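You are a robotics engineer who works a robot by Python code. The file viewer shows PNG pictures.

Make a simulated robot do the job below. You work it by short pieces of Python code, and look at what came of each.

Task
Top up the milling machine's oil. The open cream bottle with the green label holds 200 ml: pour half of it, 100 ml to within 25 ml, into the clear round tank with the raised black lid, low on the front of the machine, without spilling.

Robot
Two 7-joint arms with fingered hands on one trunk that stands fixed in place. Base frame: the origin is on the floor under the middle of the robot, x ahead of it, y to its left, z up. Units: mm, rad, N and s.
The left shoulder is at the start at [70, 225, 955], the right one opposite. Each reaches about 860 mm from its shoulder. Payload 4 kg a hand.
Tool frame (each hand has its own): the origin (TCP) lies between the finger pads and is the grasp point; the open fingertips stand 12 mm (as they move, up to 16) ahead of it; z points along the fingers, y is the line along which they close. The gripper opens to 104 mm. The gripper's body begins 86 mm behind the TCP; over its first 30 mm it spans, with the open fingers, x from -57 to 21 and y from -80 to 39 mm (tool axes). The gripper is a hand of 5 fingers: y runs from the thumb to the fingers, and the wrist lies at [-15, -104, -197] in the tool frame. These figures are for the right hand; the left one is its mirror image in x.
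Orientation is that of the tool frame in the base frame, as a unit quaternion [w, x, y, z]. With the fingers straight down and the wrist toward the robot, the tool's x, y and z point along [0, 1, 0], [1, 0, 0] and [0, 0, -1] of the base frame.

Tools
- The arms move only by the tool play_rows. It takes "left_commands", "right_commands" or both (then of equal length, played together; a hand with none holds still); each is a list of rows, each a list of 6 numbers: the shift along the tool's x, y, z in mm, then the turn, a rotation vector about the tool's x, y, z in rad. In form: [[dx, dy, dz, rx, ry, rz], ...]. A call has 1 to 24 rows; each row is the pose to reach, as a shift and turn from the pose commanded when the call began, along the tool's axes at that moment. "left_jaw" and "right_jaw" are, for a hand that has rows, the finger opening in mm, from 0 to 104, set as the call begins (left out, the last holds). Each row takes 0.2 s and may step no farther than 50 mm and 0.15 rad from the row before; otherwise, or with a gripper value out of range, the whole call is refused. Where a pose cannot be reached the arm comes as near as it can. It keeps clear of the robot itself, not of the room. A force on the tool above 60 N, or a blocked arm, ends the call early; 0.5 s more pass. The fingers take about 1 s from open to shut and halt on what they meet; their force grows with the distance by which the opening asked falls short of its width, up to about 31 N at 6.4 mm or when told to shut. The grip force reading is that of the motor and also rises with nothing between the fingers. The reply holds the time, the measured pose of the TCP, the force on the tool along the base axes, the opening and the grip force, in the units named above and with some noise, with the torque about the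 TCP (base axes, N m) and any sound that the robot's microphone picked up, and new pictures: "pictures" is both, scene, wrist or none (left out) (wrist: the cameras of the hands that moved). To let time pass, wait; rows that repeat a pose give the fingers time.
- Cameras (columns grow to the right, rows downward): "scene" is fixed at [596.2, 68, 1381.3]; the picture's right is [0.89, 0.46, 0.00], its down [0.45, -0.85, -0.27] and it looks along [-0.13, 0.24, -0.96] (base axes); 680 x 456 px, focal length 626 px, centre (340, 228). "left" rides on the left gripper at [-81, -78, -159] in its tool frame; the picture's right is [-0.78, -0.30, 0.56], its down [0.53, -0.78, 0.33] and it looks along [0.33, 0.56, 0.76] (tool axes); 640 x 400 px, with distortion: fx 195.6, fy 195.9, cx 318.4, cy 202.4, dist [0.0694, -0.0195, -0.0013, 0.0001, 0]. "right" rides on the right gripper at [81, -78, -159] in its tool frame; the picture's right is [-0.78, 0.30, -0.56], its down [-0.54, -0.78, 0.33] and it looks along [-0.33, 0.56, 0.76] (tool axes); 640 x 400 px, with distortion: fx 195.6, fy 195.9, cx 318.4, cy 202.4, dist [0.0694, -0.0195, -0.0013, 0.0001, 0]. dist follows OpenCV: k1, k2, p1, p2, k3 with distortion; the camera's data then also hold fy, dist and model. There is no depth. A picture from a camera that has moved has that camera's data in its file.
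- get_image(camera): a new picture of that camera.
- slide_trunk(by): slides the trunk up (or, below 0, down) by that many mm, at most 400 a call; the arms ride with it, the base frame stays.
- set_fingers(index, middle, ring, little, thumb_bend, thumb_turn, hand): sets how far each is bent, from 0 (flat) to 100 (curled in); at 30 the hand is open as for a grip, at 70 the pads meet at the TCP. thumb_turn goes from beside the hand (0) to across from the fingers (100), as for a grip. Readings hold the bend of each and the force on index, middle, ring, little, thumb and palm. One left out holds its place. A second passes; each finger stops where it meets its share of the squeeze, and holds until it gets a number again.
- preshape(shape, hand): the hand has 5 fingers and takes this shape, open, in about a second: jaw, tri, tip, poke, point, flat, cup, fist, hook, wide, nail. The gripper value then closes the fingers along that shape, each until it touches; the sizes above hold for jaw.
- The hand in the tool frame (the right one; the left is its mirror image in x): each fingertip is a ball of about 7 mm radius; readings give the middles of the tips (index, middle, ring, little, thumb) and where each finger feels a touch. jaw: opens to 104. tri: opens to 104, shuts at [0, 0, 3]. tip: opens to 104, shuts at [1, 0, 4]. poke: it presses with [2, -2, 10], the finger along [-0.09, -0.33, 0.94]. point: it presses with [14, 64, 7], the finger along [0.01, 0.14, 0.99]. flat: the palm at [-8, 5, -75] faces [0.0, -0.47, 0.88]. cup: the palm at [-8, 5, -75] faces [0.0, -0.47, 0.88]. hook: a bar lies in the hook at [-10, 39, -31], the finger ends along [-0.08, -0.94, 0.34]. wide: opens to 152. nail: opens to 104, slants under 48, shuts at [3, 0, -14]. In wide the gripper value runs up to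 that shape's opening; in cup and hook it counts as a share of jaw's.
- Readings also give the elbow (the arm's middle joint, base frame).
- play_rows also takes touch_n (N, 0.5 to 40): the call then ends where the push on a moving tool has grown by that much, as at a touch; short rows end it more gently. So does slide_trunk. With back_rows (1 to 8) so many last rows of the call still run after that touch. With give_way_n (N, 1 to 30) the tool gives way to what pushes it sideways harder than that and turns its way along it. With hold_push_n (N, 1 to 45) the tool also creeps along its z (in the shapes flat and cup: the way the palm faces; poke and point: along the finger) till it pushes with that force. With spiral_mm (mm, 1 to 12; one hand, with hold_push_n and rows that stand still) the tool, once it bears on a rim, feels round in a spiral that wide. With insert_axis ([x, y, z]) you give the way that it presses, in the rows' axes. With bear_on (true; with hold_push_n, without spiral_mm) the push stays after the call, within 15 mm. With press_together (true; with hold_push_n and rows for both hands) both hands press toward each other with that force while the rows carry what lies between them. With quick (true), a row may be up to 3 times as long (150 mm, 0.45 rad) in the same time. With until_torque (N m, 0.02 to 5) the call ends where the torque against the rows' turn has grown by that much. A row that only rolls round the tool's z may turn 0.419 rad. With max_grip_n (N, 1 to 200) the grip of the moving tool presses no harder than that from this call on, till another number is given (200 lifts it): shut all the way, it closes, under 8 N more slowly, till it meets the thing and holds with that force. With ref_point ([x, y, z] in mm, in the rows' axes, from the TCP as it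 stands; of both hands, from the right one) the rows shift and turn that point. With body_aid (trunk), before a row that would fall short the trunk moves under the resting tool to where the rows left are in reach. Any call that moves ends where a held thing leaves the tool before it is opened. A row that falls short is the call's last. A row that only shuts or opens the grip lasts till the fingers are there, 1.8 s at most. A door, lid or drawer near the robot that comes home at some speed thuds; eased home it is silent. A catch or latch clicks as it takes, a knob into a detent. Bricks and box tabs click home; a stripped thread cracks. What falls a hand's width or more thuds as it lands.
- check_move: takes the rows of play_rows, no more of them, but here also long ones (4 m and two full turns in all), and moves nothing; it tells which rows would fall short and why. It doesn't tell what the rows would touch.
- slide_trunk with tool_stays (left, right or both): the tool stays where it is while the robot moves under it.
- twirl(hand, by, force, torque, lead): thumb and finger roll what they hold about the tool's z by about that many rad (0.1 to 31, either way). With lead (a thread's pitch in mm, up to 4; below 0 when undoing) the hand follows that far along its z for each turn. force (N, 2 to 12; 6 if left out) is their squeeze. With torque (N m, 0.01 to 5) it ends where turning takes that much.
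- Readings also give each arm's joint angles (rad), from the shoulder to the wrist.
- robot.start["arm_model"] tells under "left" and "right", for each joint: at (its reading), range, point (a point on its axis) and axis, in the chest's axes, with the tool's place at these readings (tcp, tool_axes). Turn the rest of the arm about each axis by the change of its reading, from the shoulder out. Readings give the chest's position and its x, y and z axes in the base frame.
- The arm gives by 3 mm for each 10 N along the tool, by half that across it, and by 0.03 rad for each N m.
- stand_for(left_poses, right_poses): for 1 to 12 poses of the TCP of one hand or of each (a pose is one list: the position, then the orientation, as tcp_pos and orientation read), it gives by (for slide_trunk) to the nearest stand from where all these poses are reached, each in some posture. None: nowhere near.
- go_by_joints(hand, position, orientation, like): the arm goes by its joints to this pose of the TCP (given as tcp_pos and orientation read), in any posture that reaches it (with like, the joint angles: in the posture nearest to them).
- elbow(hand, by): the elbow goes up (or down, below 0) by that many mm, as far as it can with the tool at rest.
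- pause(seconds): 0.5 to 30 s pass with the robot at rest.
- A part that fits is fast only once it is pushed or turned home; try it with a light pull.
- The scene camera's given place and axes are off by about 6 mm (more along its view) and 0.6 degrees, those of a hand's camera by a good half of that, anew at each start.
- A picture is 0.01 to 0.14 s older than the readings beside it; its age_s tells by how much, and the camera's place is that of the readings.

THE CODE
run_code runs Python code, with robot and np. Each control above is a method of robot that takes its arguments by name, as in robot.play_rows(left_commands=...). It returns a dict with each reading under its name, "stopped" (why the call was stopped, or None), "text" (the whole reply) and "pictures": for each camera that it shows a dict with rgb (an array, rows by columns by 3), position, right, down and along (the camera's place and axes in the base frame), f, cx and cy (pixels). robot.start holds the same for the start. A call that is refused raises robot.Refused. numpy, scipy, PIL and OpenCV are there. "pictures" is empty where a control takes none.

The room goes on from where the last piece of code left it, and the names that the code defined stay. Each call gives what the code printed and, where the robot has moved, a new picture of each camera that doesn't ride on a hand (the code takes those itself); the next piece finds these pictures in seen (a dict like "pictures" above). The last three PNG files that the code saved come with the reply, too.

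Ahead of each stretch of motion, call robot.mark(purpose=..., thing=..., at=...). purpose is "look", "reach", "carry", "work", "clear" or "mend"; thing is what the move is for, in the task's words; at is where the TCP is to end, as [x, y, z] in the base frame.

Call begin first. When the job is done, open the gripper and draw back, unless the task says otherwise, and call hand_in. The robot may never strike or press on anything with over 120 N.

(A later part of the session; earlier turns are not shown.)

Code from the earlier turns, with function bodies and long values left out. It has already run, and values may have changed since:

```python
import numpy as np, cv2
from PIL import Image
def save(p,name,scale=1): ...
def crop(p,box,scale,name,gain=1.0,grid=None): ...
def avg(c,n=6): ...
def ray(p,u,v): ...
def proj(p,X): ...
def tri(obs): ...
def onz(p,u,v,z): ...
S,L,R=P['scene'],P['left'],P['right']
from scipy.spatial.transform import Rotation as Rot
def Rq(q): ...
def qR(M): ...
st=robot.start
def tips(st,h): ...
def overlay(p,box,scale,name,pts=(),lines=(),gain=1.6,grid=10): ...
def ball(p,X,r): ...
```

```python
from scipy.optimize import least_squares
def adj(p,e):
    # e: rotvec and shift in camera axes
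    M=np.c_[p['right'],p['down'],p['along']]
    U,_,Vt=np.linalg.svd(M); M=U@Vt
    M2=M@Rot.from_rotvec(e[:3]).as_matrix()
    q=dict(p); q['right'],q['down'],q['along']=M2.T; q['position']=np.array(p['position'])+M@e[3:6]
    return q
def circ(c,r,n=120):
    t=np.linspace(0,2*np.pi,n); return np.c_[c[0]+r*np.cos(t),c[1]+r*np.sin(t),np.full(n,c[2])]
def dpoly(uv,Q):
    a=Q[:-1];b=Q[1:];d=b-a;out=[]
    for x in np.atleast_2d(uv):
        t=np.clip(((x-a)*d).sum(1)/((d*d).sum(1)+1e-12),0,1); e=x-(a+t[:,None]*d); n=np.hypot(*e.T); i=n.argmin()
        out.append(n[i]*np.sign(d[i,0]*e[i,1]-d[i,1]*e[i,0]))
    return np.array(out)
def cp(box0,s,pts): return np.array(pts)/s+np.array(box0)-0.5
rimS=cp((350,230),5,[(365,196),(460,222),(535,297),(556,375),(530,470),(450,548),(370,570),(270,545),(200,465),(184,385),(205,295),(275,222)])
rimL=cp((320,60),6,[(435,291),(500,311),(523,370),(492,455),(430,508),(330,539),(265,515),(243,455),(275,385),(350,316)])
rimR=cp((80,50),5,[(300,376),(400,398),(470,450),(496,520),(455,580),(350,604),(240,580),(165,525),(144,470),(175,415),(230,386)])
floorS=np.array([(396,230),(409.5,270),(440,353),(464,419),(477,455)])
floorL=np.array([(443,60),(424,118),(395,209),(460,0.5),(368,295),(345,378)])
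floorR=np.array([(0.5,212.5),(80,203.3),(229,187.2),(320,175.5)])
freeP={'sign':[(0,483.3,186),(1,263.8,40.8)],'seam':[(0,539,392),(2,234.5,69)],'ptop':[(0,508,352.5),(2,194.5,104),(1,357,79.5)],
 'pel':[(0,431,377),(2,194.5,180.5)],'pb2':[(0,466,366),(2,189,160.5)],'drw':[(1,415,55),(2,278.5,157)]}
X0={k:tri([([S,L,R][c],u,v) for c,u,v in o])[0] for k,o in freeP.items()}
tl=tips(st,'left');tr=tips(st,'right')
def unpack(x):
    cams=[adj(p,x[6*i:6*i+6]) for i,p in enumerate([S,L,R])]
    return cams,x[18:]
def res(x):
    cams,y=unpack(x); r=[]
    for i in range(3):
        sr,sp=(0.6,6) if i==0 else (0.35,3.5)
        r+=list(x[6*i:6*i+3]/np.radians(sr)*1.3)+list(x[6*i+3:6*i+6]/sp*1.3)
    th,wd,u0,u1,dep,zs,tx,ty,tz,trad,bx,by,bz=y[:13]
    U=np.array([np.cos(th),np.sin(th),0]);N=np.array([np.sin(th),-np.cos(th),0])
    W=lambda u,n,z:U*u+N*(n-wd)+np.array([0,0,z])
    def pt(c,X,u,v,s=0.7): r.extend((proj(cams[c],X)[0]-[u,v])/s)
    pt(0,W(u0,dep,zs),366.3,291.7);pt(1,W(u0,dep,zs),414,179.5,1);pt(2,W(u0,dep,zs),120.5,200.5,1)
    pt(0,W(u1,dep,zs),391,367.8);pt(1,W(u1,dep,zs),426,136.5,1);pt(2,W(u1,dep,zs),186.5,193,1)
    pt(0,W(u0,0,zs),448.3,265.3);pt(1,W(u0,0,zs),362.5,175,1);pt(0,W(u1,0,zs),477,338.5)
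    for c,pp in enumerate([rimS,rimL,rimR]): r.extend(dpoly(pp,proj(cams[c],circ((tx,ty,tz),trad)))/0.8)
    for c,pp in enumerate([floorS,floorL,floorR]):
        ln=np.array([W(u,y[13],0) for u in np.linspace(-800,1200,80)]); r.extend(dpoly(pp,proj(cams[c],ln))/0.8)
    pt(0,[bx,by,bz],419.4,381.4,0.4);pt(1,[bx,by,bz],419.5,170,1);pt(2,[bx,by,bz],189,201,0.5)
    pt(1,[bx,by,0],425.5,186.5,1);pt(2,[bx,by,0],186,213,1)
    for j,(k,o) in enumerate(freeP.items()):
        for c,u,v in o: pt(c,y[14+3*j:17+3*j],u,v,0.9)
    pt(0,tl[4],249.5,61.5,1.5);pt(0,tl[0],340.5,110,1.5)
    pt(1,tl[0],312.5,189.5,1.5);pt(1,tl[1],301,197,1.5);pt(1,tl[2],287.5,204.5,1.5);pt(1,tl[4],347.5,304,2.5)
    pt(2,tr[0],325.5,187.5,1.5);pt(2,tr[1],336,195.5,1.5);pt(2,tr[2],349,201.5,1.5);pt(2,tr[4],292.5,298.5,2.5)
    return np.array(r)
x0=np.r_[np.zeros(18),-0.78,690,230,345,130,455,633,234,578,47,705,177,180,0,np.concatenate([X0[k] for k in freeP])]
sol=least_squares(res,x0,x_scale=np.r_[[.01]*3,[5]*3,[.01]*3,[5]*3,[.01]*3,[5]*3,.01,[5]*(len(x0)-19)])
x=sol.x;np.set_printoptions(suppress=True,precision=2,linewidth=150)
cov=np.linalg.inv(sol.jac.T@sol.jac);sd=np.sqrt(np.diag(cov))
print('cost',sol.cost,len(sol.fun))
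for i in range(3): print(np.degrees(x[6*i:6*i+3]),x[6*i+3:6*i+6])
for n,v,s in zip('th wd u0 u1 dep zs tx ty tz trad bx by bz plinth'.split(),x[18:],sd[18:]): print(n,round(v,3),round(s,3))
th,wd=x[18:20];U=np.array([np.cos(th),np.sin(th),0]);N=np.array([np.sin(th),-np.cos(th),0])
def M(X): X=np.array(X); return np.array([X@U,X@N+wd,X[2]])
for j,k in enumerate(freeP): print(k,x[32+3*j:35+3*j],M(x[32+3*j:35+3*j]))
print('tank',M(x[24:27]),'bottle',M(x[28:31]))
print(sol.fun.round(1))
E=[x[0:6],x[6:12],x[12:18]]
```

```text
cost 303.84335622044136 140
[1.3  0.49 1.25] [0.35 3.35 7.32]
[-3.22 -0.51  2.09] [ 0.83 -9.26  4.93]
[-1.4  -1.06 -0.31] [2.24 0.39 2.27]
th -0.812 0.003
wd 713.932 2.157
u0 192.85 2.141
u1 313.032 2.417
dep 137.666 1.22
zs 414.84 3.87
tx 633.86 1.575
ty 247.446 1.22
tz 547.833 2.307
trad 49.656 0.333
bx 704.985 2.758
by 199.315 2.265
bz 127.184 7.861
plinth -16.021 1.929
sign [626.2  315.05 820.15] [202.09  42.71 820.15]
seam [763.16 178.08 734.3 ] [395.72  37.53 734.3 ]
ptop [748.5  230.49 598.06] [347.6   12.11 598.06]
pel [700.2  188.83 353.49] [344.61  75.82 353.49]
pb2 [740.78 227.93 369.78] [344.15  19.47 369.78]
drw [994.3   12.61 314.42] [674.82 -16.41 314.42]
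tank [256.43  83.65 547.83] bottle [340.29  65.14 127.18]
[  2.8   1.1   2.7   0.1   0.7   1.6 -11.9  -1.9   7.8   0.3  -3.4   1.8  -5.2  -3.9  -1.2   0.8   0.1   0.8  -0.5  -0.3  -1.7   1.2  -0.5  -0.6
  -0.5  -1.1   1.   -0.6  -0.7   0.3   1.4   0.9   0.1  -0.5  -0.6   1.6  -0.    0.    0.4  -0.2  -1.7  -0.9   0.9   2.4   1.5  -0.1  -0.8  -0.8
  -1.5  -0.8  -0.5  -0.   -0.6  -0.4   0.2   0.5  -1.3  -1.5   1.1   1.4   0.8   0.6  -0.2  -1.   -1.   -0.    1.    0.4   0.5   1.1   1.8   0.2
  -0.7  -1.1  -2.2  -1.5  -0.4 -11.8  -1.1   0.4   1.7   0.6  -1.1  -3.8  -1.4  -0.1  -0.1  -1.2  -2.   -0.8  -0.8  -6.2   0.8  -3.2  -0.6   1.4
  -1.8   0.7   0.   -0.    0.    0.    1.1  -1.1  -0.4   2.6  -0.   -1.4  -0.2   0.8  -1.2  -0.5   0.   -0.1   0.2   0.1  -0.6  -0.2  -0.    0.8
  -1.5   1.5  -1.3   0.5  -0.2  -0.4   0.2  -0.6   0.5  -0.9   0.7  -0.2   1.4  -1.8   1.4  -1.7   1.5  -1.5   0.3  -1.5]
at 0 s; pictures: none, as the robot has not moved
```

```python
floorL=np.array([(424,118),(395,209),(368,295),(345,378)])
floorR=np.array([(0.5,212.5),(80,203.3),(229,187.2)])
def run_fit():
    global x,th,wd,U,N,E,sol
    sol=least_squares(res,x0,x_scale=np.r_[[.01]*3,[5]*3,[.01]*3,[5]*3,[.01]*3,[5]*3,.01,[5]*(len(x0)-19)],loss='soft_l1',f_scale=2)
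    x=sol.x
    cov=np.linalg.inv(sol.jac.T@sol.jac);sd=np.sqrt(np.diag(cov))
    print('cost',sol.cost,len(sol.fun))
    for i in range(3): print(np.degrees(x[6*i:6*i+3]),x[6*i+3:6*i+6])
    for n,v,s in zip('th wd u0 u1 dep zs tx ty tz trad bx by bz plinth'.split(),x[18:],sd[18:]): print(n,round(v,3),round(s,3))
    th,wd=x[18:20];U=np.array([np.cos(th),np.sin(th),0]);N=np.array([np.sin(th),-np.cos(th),0])
    for j,k in enumerate(freeP): print(k,x[32+3*j:35+3*j],M(x[32+3*j:35+3*j]))
    print('tank',M(x[24:27]),'bottle',M(x[28:31]))
    print(sol.fun.round(1))
    E=[x[0:6],x[6:12],x[12:18]]
run_fit()
```

```text
cost 36.828286118444936 137
[0.04 1.17 0.51] [-7.35 -8.6  -3.56]
[-0.75 -0.2   0.2 ] [-0.42 -0.59  3.66]
[-0.29  0.19 -0.26] [-0.07  1.65  1.9 ]
th -0.792 0.004
wd 708.29 2.379
u0 219.651 2.998
u1 338.522 3.309
dep 137.004 1.342
zs 434.852 4.087
tx 640.519 1.847
ty 240.3 1.408
tz 561.29 2.545
trad 49.371 0.362
bx 720.742 3.459
by 186.538 2.57
bz 158.164 8.609
plinth -24.381 2.355
sign [626.36 315.12 828.3 ] [215.69  41.12 828.3 ]
seam [769.24 177.3  739.96] [414.14  36.23 739.96]
ptop [753.43 225.01 614.69] [369.08  13.98 614.69]
pel [712.24 181.29 366.54] [371.26  74.   366.54]
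pb2 [752.42 221.03 381.99] [371.2   17.5  381.99]
drw [967.19  13.79 385.26] [669.57  10.2  385.26]
tank [278.88  83.6  561.29] bottle [373.5   64.27 158.16]
[ 0.1  2.5  1.1 -1.6 -1.9 -0.8 -2.8 -0.8  0.7 -0.2 -0.2  1.4 -1.1  0.7 -1.  -0.   0.6  0.7 -1.1  0.5 -2.1  0.8 -0.2 -0.7 -0.2 -0.6  0.   0.1  0.5
 -0.3  0.8  0.4 -1.1  0.1 -0.8  0.7  0.5  0.8  1.2  0.6 -1.3 -1.1  0.4  1.8  1.1 -0.3 -0.7 -0.5  0.2  0.2 -0.4  0.1 -0.2 -0.1  0.1  0.4 -0.5  0.
 -0.   0.4 -0.2 -0.4 -0.4 -0.5 -0.2  0.2  0.3 -1.  -0.8  0.6  1.7  0.8  0.5  0.4 -1.1 -0.4 -1.4 -0.3 -1.3 -1.5 -1.7 -1.1  0.5 -1.7  0.6 -0.3 -1.5
 -1.3 -0.2  0.2 -0.7  0.1 -0.1  0.2 -0.1  0.  -0.2  0.2  0.1  0.4 -0.8  0.5  0.7  0.3 -0.3 -0.1  0.6 -0.9 -0.4  0.  -0.3  0.4  0.1  0.   0.   0.
 -0.   0.1 -0.4 -0.5 -0.5  0.  -0.   0.3 -0.4  0.4 -0.9 -0.4 -0.2 -0.1  0.1 -0.2  0.1 -0.1  0.3 -0.4 -0.2]
at 0 s; pictures: none, as the robot has not moved
```

```python
AM=st['arm_model']
def fk(h,q,zc=955.0):
    m=AM[h];Rm=np.eye(3);t=np.zeros(3);pts=[];axs=[]
    for i in range(7):
        p=np.array(m['point'][i]);a=np.array(m['axis'][i]);a=a/np.linalg.norm(a)
        pts.append(Rm@p+t);axs.append(Rm@a)
        Ri=Rot.from_rotvec(a*(q[i]-m['at'][i])).as_matrix()
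        t=Rm@(p-Ri@p)+t;Rm=Rm@Ri
    o=np.array([0,0,zc])
    return Rm@np.array(m['tcp'])+t+o,Rm@np.array(m['tool_axes']).T,np.array(pts)+o,np.array(axs)
def ik(h,pos,Rt,q0,zc,w=0.0):
    lo,hi=np.array(AM[h]['range']).T;q=np.array(q0,float)
    for it in range(150):
        p,Rm,pts,axs=fk(h,q,zc)
        e=np.r_[(pos-p)/300,Rot.from_matrix(Rt@Rm.T).as_rotvec()]
        if np.linalg.norm(e)<1e-4: break
        J=np.r_[np.cross(axs,p-pts).T/300,axs.T]
        dq=J.T@np.linalg.solve(J@J.T+1e-3*np.eye(6),e)
        dq*=min(1,0.3/np.abs(dq).max());q=np.clip(q+dq,lo+0.02,hi-0.02)
    return q,np.linalg.norm(e[:3])*300,np.linalg.norm(e[3:])
def Rgrasp(head,pitch):
    # left hand, index up; head: heading of tool z (deg); pitch down about the horizontal across the hand's long axis
    h=np.radians(head);z=np.array([np.cos(h),np.sin(h),0]);x=np.array([0,0,-1.]);y=np.cross(z,x)
    return Rot.from_rotvec(y*np.radians(pitch)).as_matrix()@np.c_[x,y,z]
for zc in [555,505]:
  for head in [-20,-10,0,10,20,30]:
    for pitch in [10,20,30]:
        q,ep,er=ik('left',np.array([725,190,80.]),Rgrasp(head,pitch),[0.6,0.3,0,1,0,0,0],zc)
        pts=fk('left',q,zc)[2]
        print(zc,head,pitch,round(ep,1),round(er,2),'wrist',pts[5].round(),'d',np.linalg.norm(pts[5]-pts[1]).round(),q.round(2))
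F=np.array([robot.get_image(camera='left')['left_ft_force'] for i in range(20)]) if 'left_ft_force' in robot.get_image(camera='left') else None
print(robot.get_image(camera='left')['text'][:600]); print(F if F is None else (F.mean(0),F.std(0)))
```

```text
555 -20 10 0.0 0.0 wrist [504. 159.  99.] d 633.0 [ 0.55 -0.15  0.18  0.45  0.48  0.56  0.86]
555 -20 20 0.0 0.0 wrist [510. 157. 133.] d 613.0 [ 0.51 -0.29  0.52  0.72  0.38  0.27  0.52]
555 -20 30 53.7 0.07 wrist [523. 194. 164.] d 599.0 [ 0.6  -0.38  0.88  0.85  0.45  0.1   0.01]
555 -10 10 2.3 0.0 wrist [511. 122. 102.] d 641.0 [ 0.73 -0.18  0.4   0.08  0.42  0.85  0.81]
555 -10 20 0.0 0.0 wrist [519. 120. 133.] d 625.0 [ 0.61 -0.36  0.75  0.57  0.3   0.49  0.45]
555 -10 30 14.1 0.02 wrist [532. 129. 164.] d 613.0 [ 0.59 -0.38  0.65  0.72  0.92  0.42 -0.21]
555 0 10 21.5 0.01 wrist [512.  97. 115.] d 637.0 [ 0.63 -0.28  0.47  0.35  0.57  0.86  0.59]
555 0 20 1.1 0.0 wrist [534.  86. 134.] d 641.0 [ 0.8  -0.27  0.89  0.12  0.3   0.87  0.45]
555 0 30 23.8 0.03 wrist [549. 104. 163.] d 631.0 [ 0.74 -0.38  0.9   0.49  0.58  0.66  0.03]
555 10 10 45.0 0.01 wrist [520.  71. 126.] d 641.0 [ 0.79 -0.26  0.72  0.05  0.46  1.14  0.61]
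555 10 20 28.9 0.01 wrist [538.  66. 147.] d 641.0 [ 0.83 -0.27  0.86  0.05  0.48  1.07  0.4 ]
555 10 30 16.1 0.01 wrist [557.  80. 171.] d 637.0 [ 0.82 -0.38  1.07  0.35  0.48  0.88  0.09]
555 20 10 77.3 0.02 wrist [531.  63. 140.] d 641.0 [ 0.82 -0.27  0.86  0.05  0.45  1.28  0.55]
555 20 20 73.5 0.04 wrist [548.  68. 158.] d 641.0 [ 0.86 -0.27  1.01  0.05  0.45  1.22  0.38]
555 20 30 59.0 0.04 wrist [567.  87. 181.] d 637.0 [ 0.87 -0.38  1.24  0.35  0.4   1.03  0.12]
555 30 10 117.9 0.04 wrist [544.  68. 154.] d 641.0 [ 0.85 -0.27  0.96  0.05  0.46  1.43  0.52]
555 30 20 113.3 0.06 wrist [560.  73. 171.] d 641.0 [ 0.89 -0.26  1.12  0.05  0.44  1.37  0.37]
555 30 30 117.3 0.06 wrist [579.  85. 191.] d 641.0 [ 0.94 -0.27  1.29  0.1   0.43  1.29  0.19]
505 -20 10 0.0 0.0 wrist [504. 159.  99.] d 598.0 [ 0.42 -0.26  0.32  0.86  0.51  0.3   0.63]
505 -20 20 35.2 0.05 wrist [511. 185. 132.] d 579.0 [ 0.48 -0.38  0.64  1.01  0.58  0.08  0.16]
505 -20 30 1.4 0.0 wrist [522. 154. 166.] d 570.0 [ 0.46 -0.38  0.44  1.08 -1.15 -0.3   1.92]
505 -10 10 0.0 0.0 wrist [513. 121.  99.] d 610.0 [ 0.51 -0.37  0.53  0.76  0.41  0.49  0.57]
505 -10 20 1.0 0.0 wrist [519. 121. 133.] d 593.0 [ 0.47 -0.38  0.42  0.91  1.07  0.41 -0.13]
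505 -10 30 0.0 0.0 wrist [531. 118. 166.] d 583.0 [ 0.48 -0.38  0.35  0.99  1.59  0.51 -0.71]
505 0 10 1.2 0.0 wrist [528.  87.  99.] d 628.0 [ 0.63 -0.38  0.62  0.54  0.46  0.76  0.5 ]
505 0 20 0.7 0.0 wrist [535.  86. 133.] d 611.0 [ 0.55 -0.38  0.38  0.74  1.05  0.69 -0.02]
505 0 30 0.1 0.0 wrist [547.  86. 166.] d 602.0 [ 0.56 -0.38  0.31  0.83  1.44  0.74 -0.44]
505 10 10 13.4 0.0 wrist [542.  58. 105.] d 641.0 [ 0.85 -0.28  0.7   0.05  0.51  1.15  0.55]
505 10 20 14.7 0.02 wrist [558.  66. 131.] d 635.0 [ 0.76 -0.38  0.68  0.41  0.73  0.94  0.2 ]
505 10 30 1.7 0.0 wrist [568.  57. 165.] d 626.0 [ 0.71 -0.38  0.37  0.57  1.3   0.96 -0.21]
505 20 10 58.0 0.04 wrist [552.  57. 118.] d 641.0 [ 0.88 -0.29  0.83  0.05  0.5   1.3   0.5 ]
505 20 20 35.7 0.03 wrist [570.  75. 140.] d 637.0 [ 0.84 -0.38  0.97  0.35  0.52  1.1   0.24]
505 20 30 67.4 0.07 wrist [583.  38. 170.] d 641.0 [ 0.98 -0.32  1.19  0.05  0.47  1.21  0.12]
505 30 10 101.1 0.06 wrist [565.  63. 131.] d 641.0 [ 0.91 -0.28  0.96  0.05  0.48  1.45  0.47]
505 30 20 107.5 0.06 wrist [582.  72. 151.] d 641.0 [ 0.94 -0.29  1.06  0.11  0.53  1.35  0.3 ]
505 30 30 76.3 0.06 wrist [599.  90. 177.] d 637.0 [ 0.98 -0.38  1.37  0.35  0.38  1.21  0.09]
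taken
None
at 0 s; pictures: none, as the robot has not moved
```

```python
robot.mark(purpose="reach",thing="open cream bottle with the green label",at=[725,190,80])
r=robot.slide_trunk(by=-400)
print(r['text'])
st=r
L1=avg('left');R1=avg('right');S1=avg('scene')
save(L1,'a.png',2);save(R1,'b.png',2)
```

```text
time: 5.4
left_tcp_pos: [396.1, 363.2, 360.9]
left_orientation: [0.001, 0.706, 0.708, 0.0]
left_ft_force: [-0.1, 0.2, 0.3]
left_torque: [0.0, -0.01, -0.02]
left_finger_gap: 103.8
left_finger_force: 0.0
left_shape: jaw
left_bend: [30.0, 30.0, 30.0, 30.0, 30.0, 97.0]
left_finger forces: [0.0, 0.0, 0.0, 0.0, 0.0, 0.1]
left_fingertips: [[-5.7, 57.5, 3.4], [11.0, 59.4, 4.1], [28.3, 59.5, -0.1], [42.9, 56.5, -18.6], [0.5, -59.1, 1.6]]
left_joint angles: [0.014, 0.855, 0.426, 2.4, 0.949, -1.768, 0.391]
left_elbow: [91.1, 475.4, 347.5]
right_tcp_pos: [518.9, -19.4, 457.2]
right_orientation: [0.0, 0.707, 0.707, 0.0]
right_ft_force: [0.1, 0.6, -0.2]
right_torque: [-0.01, 0.0, 0.0]
right_finger_gap: 103.8
right_finger_force: 0.1
right_shape: jaw
right_bend: [30.0, 30.0, 30.0, 30.0, 30.0, 97.0]
right_finger forces: [0.1, 0.0, 0.0, 0.0, 0.1, 0.0]
right_fingertips: [[5.7, 58.3, 3.1], [-11.0, 58.7, 4.2], [-28.3, 59.5, 0.0], [-43.1, 57.2, -18.8], [-0.5, -58.9, 2.4]]
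right_joint angles: [1.822, 0.417, -1.538, 1.897, -1.953, 1.564, -1.667]
right_elbow: [370.7, -339.4, 633.8]
trunk travel left (down, up): [-50.0, 890.0]
chest position: [-0.1, 0.8, 556.5]
chest axes: [[1.0, 0.0, 0.0], [0.0, 1.0, -0.0001], [0.0, 0.0001, 1.0]]
at 5 s; pictures: scene, a.png, b.png
```

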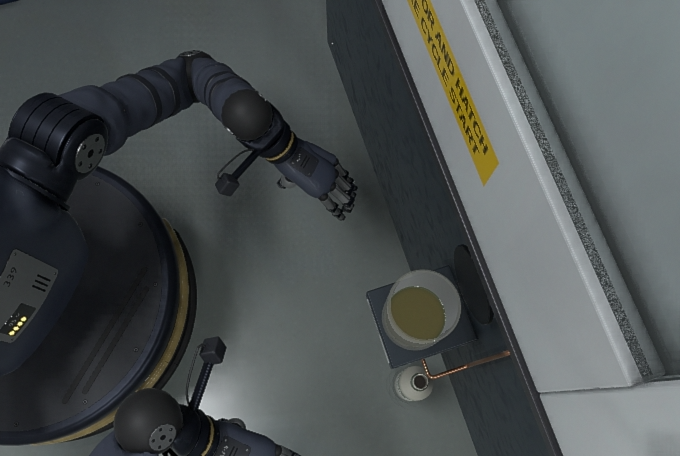

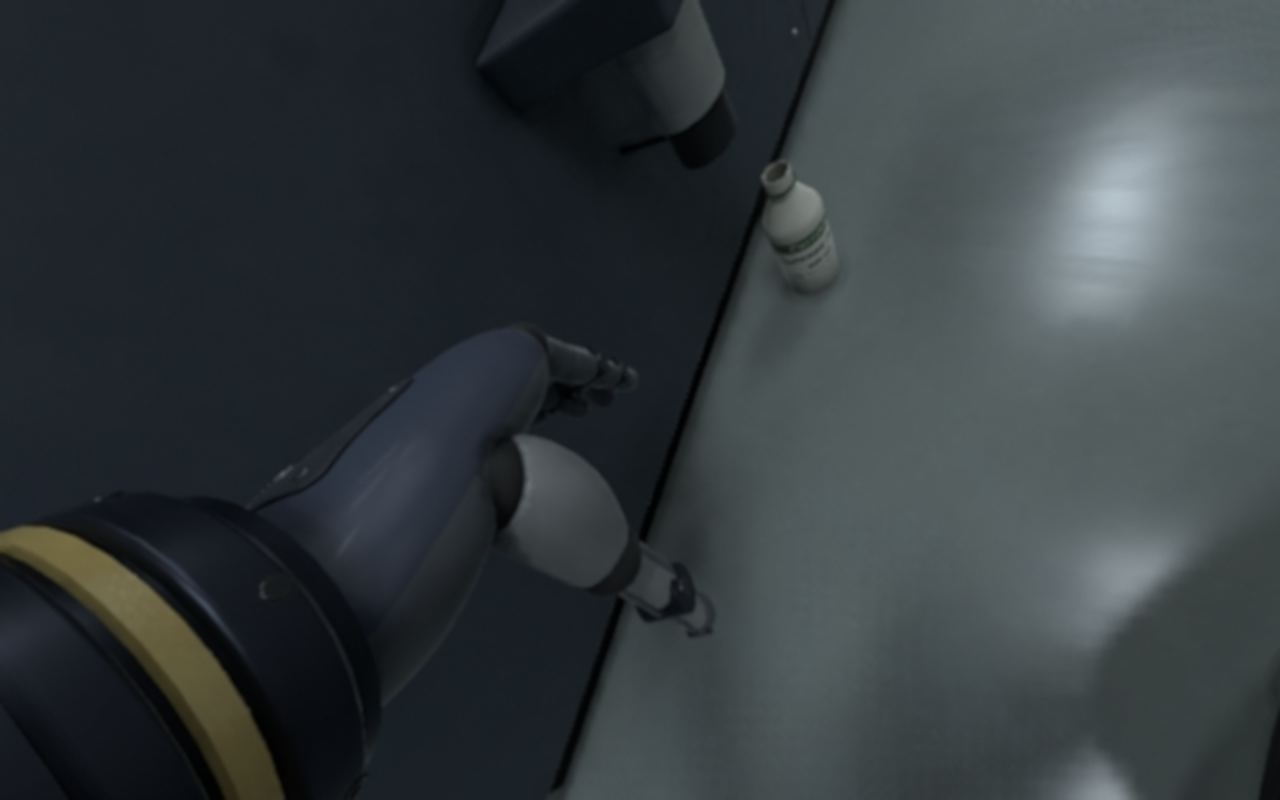

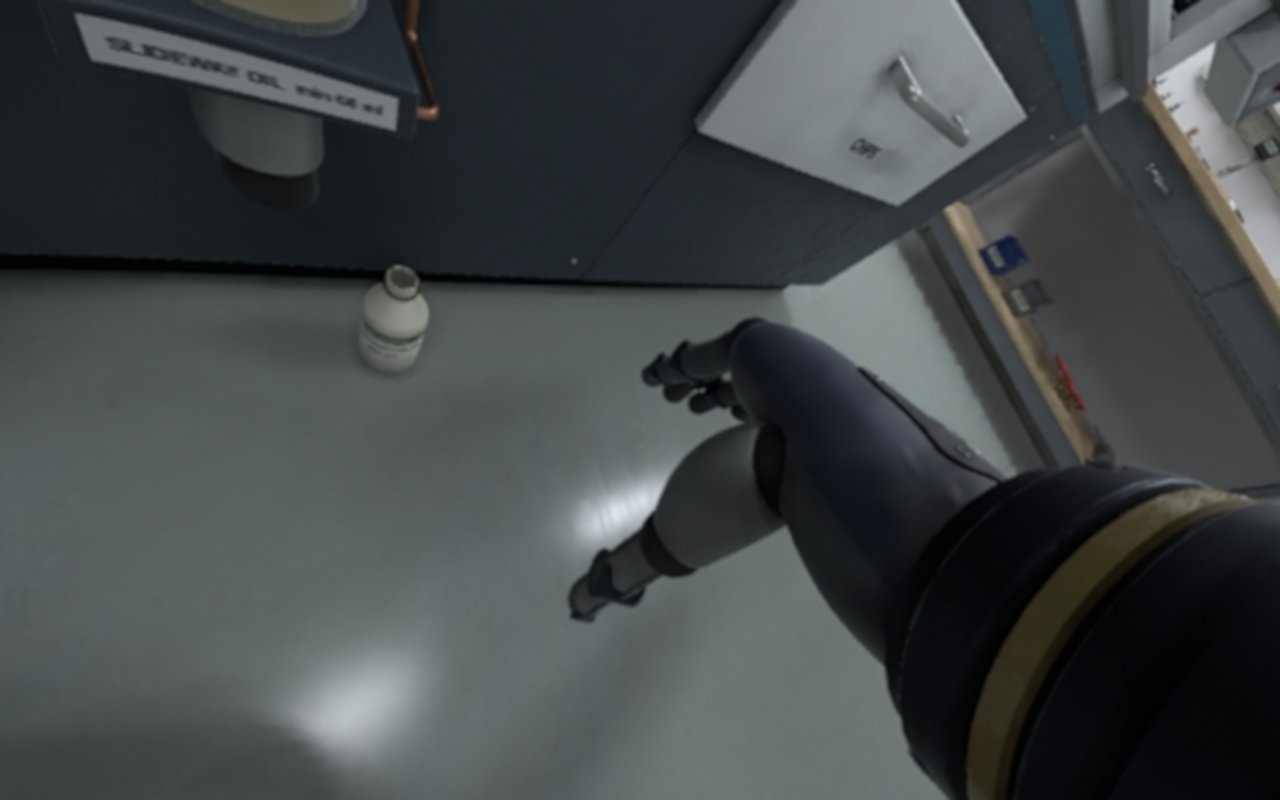

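```python
crop(L1,(365,70,435,155),11,'a.png',1.8,5)
crop(R1,(165,122,230,197),12,'b.png',1.6,5)
crop(R1,(0,0,330,170),4,'c.png',2.2,10)
```

```text
at 5 s; pictures: a.png, b.png, c.png
```

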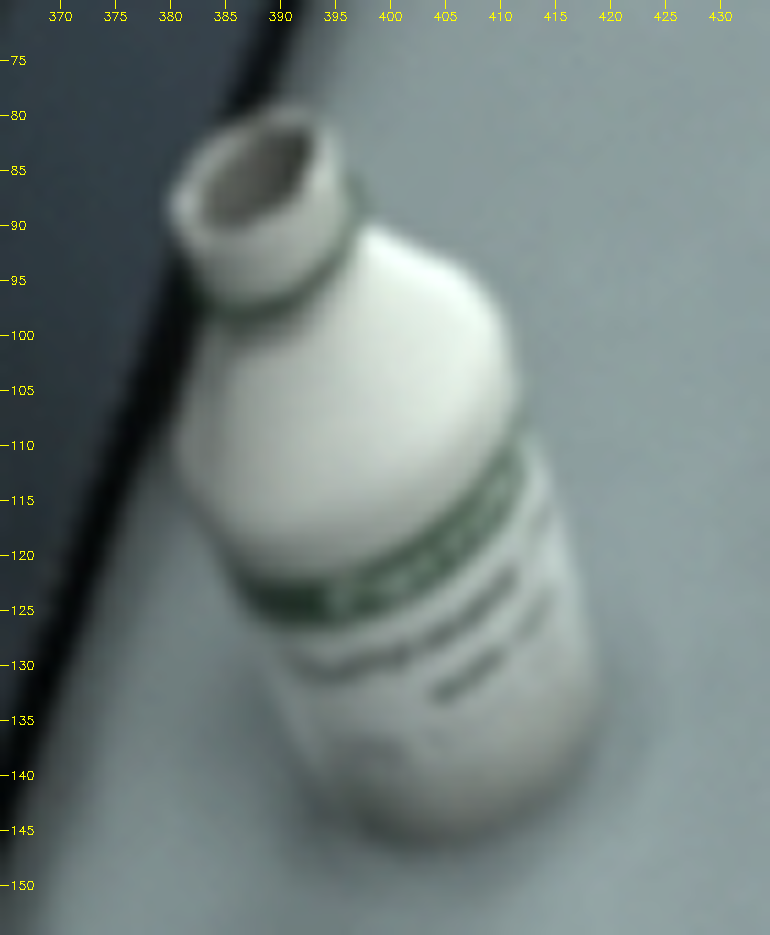

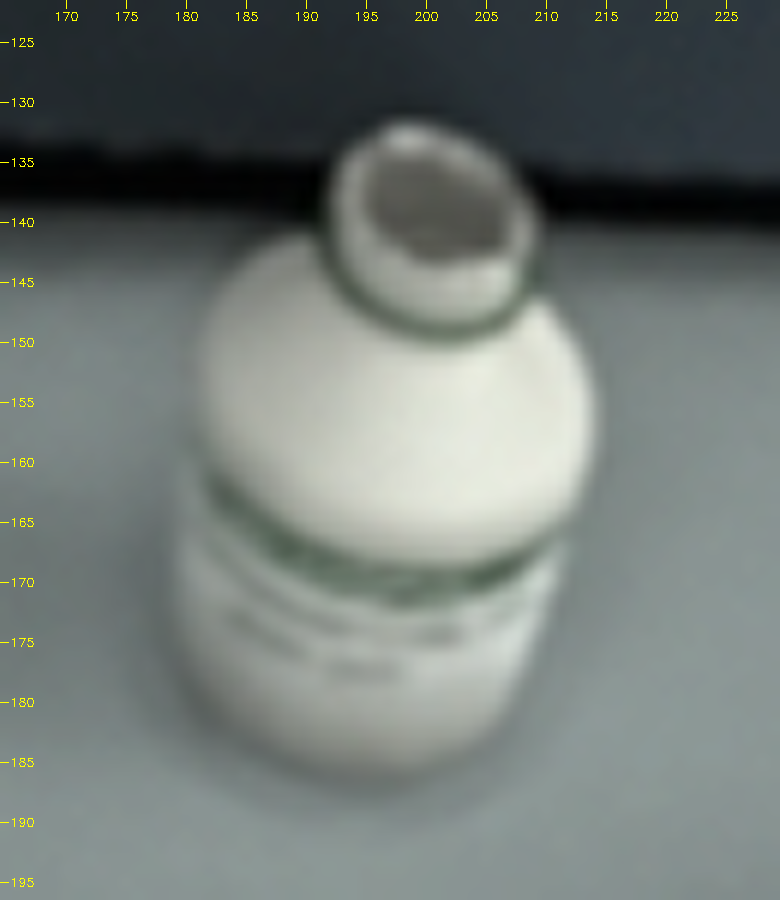

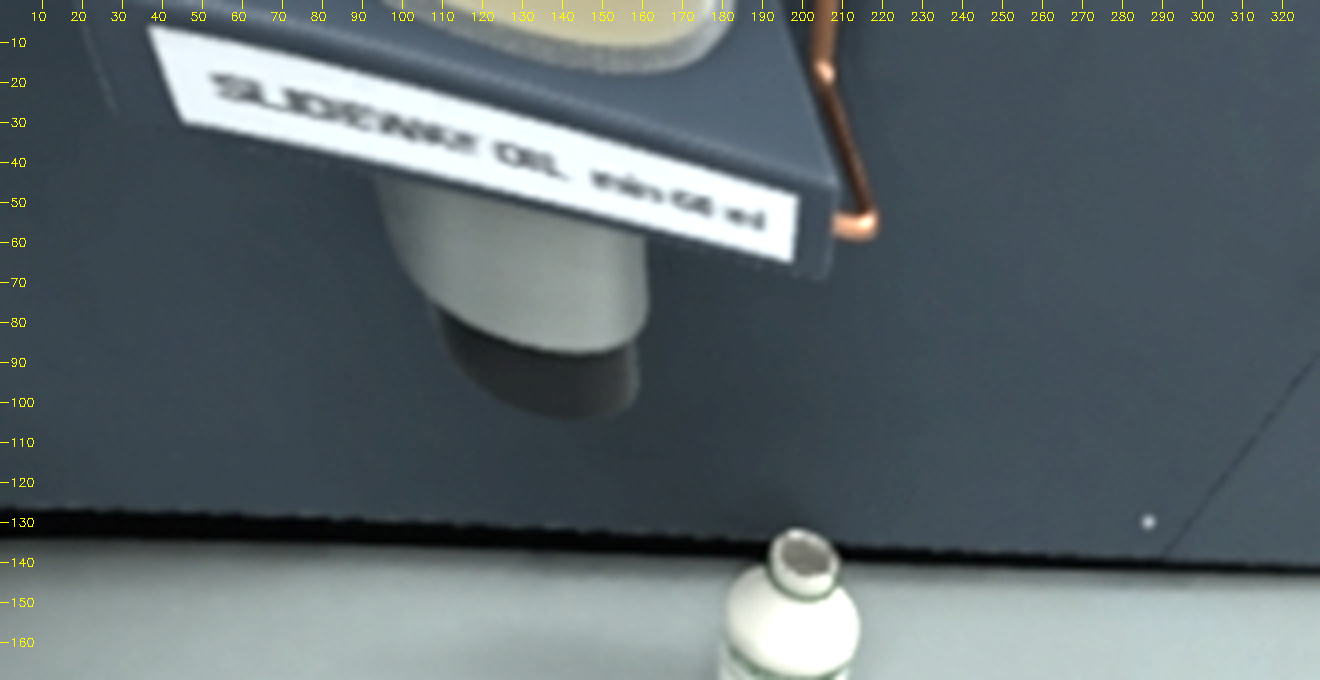

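```python
crop(L1,(220,0,440,150),5,'a.png',2.8,10)
crop(L1,(240,150,440,400),4,'b.png',2.8,10)
crop(S1,(200,120,380,240),6,'c.png',1.6,10)
```

```text
at 5 s; pictures: a.png, b.png, c.png
```

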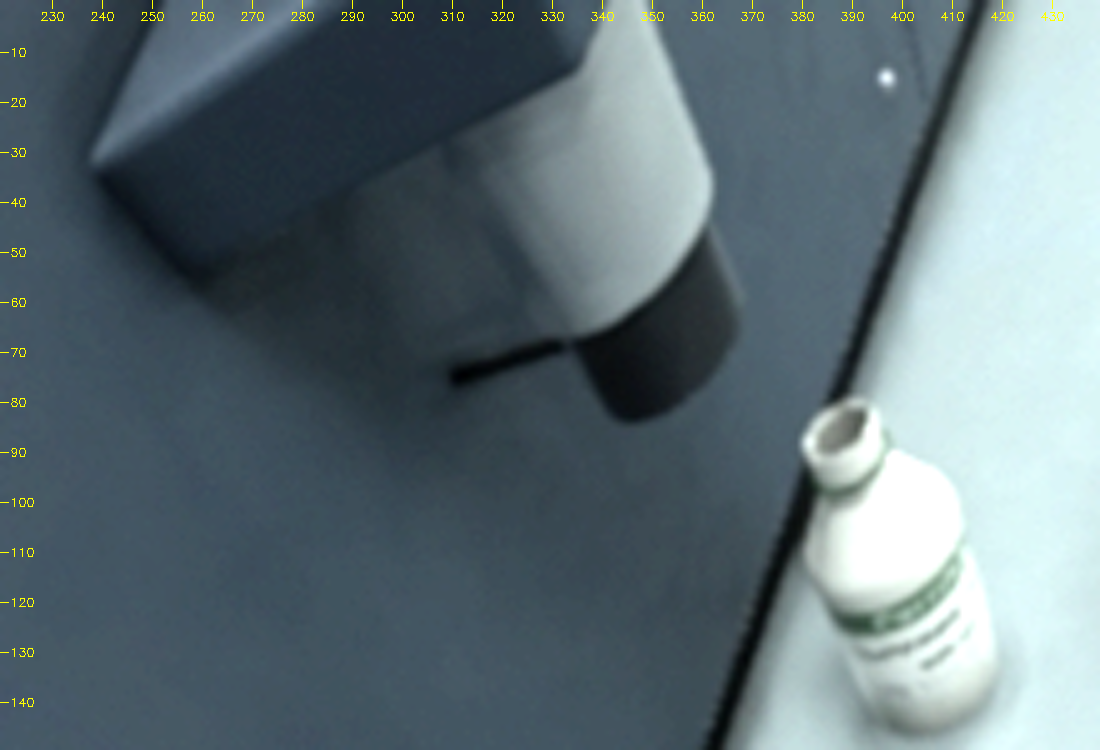

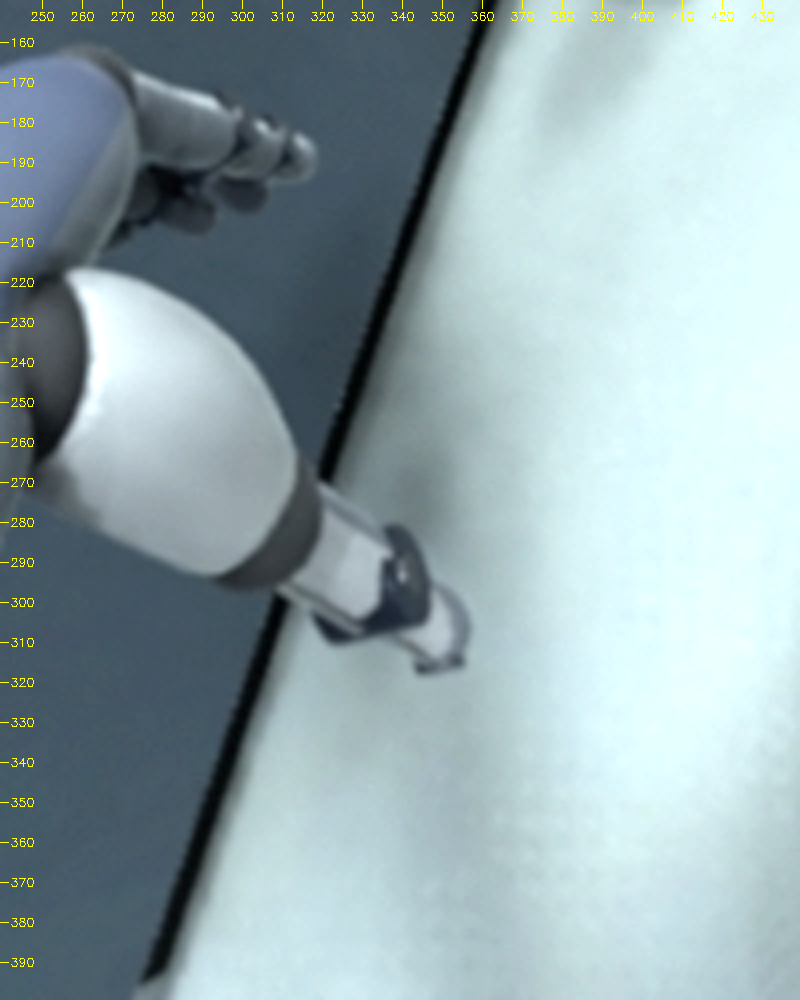

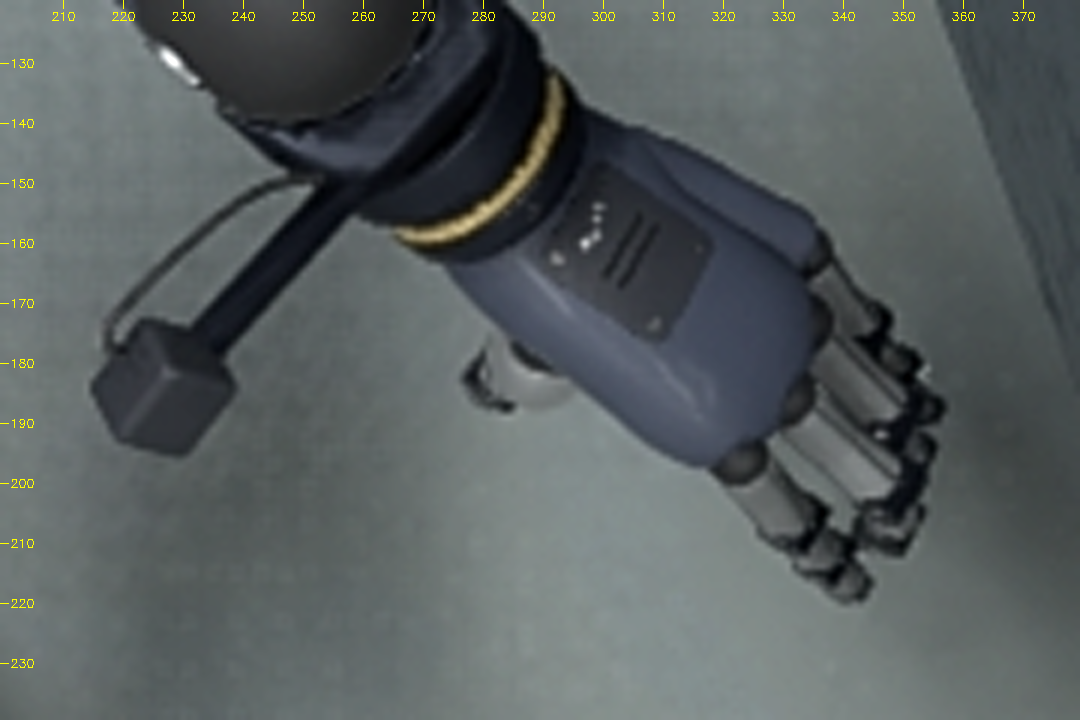

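```python
base=[(S,0),(L,1),(R,2),(L1,1),(R1,2)]
freeP={'sign':[(0,483.3,186),(1,263.8,40.8)],'seam':[(0,539,392),(2,234.5,69)],'ptop':[(0,508,352.5),(2,194.5,104),(1,357,79.5)],
 'pel':[(0,431,377),(2,194.5,180.5),(4,216.5,56)],'pb2':[(0,466,366),(2,189,160.5),(4,205.5,17)],'drw':[(1,415,55),(2,278.5,157),(4,349.5,64)],
 'screw':[(3,396.7,15),(4,286.5,130),(1,420.5,116.7),(2,250.3,181.3)]}
X0={k:tri([(base[c][0],u,v) for c,u,v in o])[0] for k,o in freeP.items()}
floors={0:floorS,1:floorL,2:floorR,3:np.array([(414,0.5),(385.5,78),(360,149),(319,268),(275,394)]),4:np.array([(0.5,126.5),(100,129.5),(180,134),(290,139)])}
tl1=tips(st,'left')
extra=[]
def res(x):
    cams=[adj(p,x[6*i:6*i+6]) for p,i in base];y=x[18:]; r=[]
    for i in range(3):
        sr,sp=(0.6,6) if i==0 else (0.35,3.5)
        r+=list(x[6*i:6*i+3]/np.radians(sr))+list(x[6*i+3:6*i+6]/sp)
    th,wd,u0,u1,dep,zs,tx,ty,tz,trad,bx,by,bz,nw,zb=y[:15]
    U=np.array([np.cos(th),np.sin(th),0]);N=np.array([np.sin(th),-np.cos(th),0])
    W=lambda u,n,z:U*u+N*(n-wd)+np.array([0,0,z])
    def pt(c,X,u,v,s=0.7): r.extend((proj(cams[c],X)[0]-[u,v])/s)
    pt(0,W(u0,dep,zs),366.3,291.7,1);pt(1,W(u0,dep,zs),414,179.5,1);pt(2,W(u0,dep,zs),120.5,200.5,1)
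    pt(0,W(u1,dep,zs),391,367.8,1);pt(1,W(u1,dep,zs),426,136.5,1);pt(2,W(u1,dep,zs),186.5,193,1);pt(4,W(u1,dep,zs),208,44,2)
    pt(0,W(u0,0,zs),448.3,265.3,1);pt(1,W(u0,0,zs),362.5,175,1);pt(0,W(u1,0,zs),477,338.5,1);pt(3,W(u0,0,zs),237.5,31.5,2)
    for c,pp in enumerate([rimS,rimL,rimR]): r.extend(dpoly(pp,proj(cams[c],circ((tx,ty,tz),trad)))/0.8)
    ln=np.array([W(u,nw,zb) for u in np.linspace(-500,1500,100)])
    for c,pp in floors.items(): r.extend(dpoly(pp,proj(cams[c],ln))/0.8)
    pt(0,[bx,by,bz],419.4,381.4,0.4);pt(1,[bx,by,bz],419.5,170,1);pt(2,[bx,by,bz],189,201,0.5)
    pt(3,[bx,by,bz],387.7,85.6,0.4);pt(4,[bx,by,bz],200.7,138.2,0.4)
    pt(1,[bx,by,0],425.5,186.5,1.5);pt(2,[bx,by,0],186,213,1.5)
    for j,(k,o) in enumerate(freeP.items()):
        for c,u,v in o: pt(c,y[15+3*j:18+3*j],u,v,0.9)
    pt(0,tl[4],249.5,61.5,1.5);pt(0,tl[0],340.5,110,1.5);pt(0,tl1[0],340,216,1.5)
    pt(1,tl[0],312.5,189.5,1.5);pt(1,tl[1],301,197,1.5);pt(1,tl[2],287.5,204.5,1.5);pt(1,tl[4],347.5,304,2.5)
    pt(2,tr[0],325.5,187.5,1.5);pt(2,tr[1],336,195.5,1.5);pt(2,tr[2],349,201.5,1.5);pt(2,tr[4],292.5,298.5,2.5)
    for f in extra: f(pt,r,cams,y,W)
    return np.array(r)
x0=np.r_[x[:31],0,80,np.concatenate([X0[k] for k in freeP])]
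def run_fit():
    global x,th,wd,U,N,E,sol,CAM
    sol=least_squares(res,x0,x_scale=np.r_[[.01]*3,[5]*3,[.01]*3,[5]*3,[.01]*3,[5]*3,.01,[5]*(len(x0)-19)],loss='soft_l1',f_scale=2)
    x=sol.x
    cov=np.linalg.inv(sol.jac.T@sol.jac);sd=np.sqrt(np.diag(cov))
    print('cost',sol.cost,len(sol.fun))
    for i in range(3): print(np.degrees(x[6*i:6*i+3]),x[6*i+3:6*i+6])
    for n,v,s in zip('th wd u0 u1 dep zs tx ty tz trad bx by bz nw zb'.split(),x[18:],sd[18:]): print(n,round(v,3),round(s,3))
    th,wd=x[18:20];U=np.array([np.cos(th),np.sin(th),0]);N=np.array([np.sin(th),-np.cos(th),0])
    for j,k in enumerate(freeP): print(k,x[33+3*j:36+3*j],M(x[33+3*j:36+3*j]))
    print('tank',M(x[24:27]),'bottle',M(x[28:31]))
    print(sol.fun.round(1))
    E=[x[0:6],x[6:12],x[12:18]];CAM=[adj(p,E[i]) for p,i in base]
run_fit()
```

```text
cost 22.13941736001385 170
[0.31 0.09 0.56] [ 5.43 -6.23 -0.49]
[-0.43 -0.09 -0.07] [-0.8  -0.09  2.94]
[-0.33 -0.08 -0.11] [0.58 1.8  1.64]
th -0.787 0.004
wd 697.627 1.857
u0 220.969 2.458
u1 336.725 2.575
dep 133.183 1.4
zs 450.862 1.936
tx 636.025 1.526
ty 238.967 1.118
tz 569.74 2.128
trad 48.533 0.334
bx 706.444 2.093
by 183.495 1.312
bz 191.786 2.206
nw -3.264 1.921
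zb 98.855 3.486
sign [626.65 314.73 829.93] [219.2   31.52 829.93]
seam [766.64 178.16 741.46] [414.75  28.71 741.46]
ptop [747.82 224.11 621.67] [368.91   9.62 621.67]
pel [701.2  178.96 393.49] [368.    74.51 393.49]
pb2 [742.1  218.86 397.92] [368.6   17.37 397.92]
drw [944.31  20.47 411.03] [651.86  14.08 411.03]
screw [932.52  49.8  157.28] [622.75   1.74 157.28]
tank [279.5   78.34 569.74] bottle [368.49  67.59 191.79]
[ 0.5  0.1  0.9  0.9 -1.  -0.1 -1.2 -0.3 -0.2 -0.2 -0.   0.8 -0.9 -0.2 -0.3  0.2  0.5  0.5 -0.6  0.5 -1.4  0.2 -0.2 -0.3 -0.1 -0.7  0.5 -0.5  0.6
 -0.3 -0.2  0.3  0.3  0.3 -0.7 -0.2 -0.7  0.2 -0.3  0.4  0.5  0.7  1.   0.4 -1.4 -1.1  0.4  1.8  1.1 -0.2 -0.6 -0.4  0.2  0.  -0.6  0.1 -0.1  0.1
  0.3  0.6 -0.4  0.1  0.   0.5 -0.1 -0.3 -0.2 -0.5 -0.3  0.   0.2 -1.1 -0.8 -0.3  0.8  0.1 -0.1 -0.1 -0.2  0.3 -0.9  0.  -0.2 -0.2  0.   0.7 -0.2
 -0.4  0.5 -0.2  0.3 -0.2  0.1 -0.5 -0.2  0.1 -0.7  0.3  0.  -0.4 -1.  -0.   0.4  0.6  0.6  2.2  0.   1.6  0.1 -0.3  0.4 -0.1 -0.1  0.3 -0.4 -0.2
  0.3 -0.6  0.3  0.4  0.5 -0.2 -0.3  0.3 -0.6 -0.9  0.1  0.1  0.2 -0.2  0.3  0.6  0.  -0.1  0.3 -0.4 -0.5 -0.7 -0.1  0.2  0.1  0.1  0.6 -0.4  0.2
  0.4 -0.2  0.1  0.2  0.1 -0.4 -0.2  0.1 -0.4  0.   0.4  0.3  0.   0.4 -0.6 -0.6  0.   0.1 -0.1  0.  -0.1  0.1  0.  -0.2 -0.4]
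at 5 s; pictures: none, as the robot has not moved
```

```python
bx,by,bz=x[28:31]
prof=[(0,33),(115,33),(125,32),(160,13),(172,15.5),(bz,14)]
def bl(prof,c=None):
    c=(bx,by) if c is None else c
    return [circ((c[0],c[1],z),rr) for z,rr in prof]
overlay(CAM[3],(365,70,435,155),11,'a.png',lines=bl(prof),gain=1.8,grid=5)
overlay(CAM[4],(165,122,230,197),12,'b.png',lines=bl(prof),gain=1.6,grid=5)
overlay(CAM[0],(385,355,445,415),14,'c.png',lines=bl(prof),gain=1.4,grid=5)
```

```text
at 5 s; pictures: a.png, b.png, c.png
```

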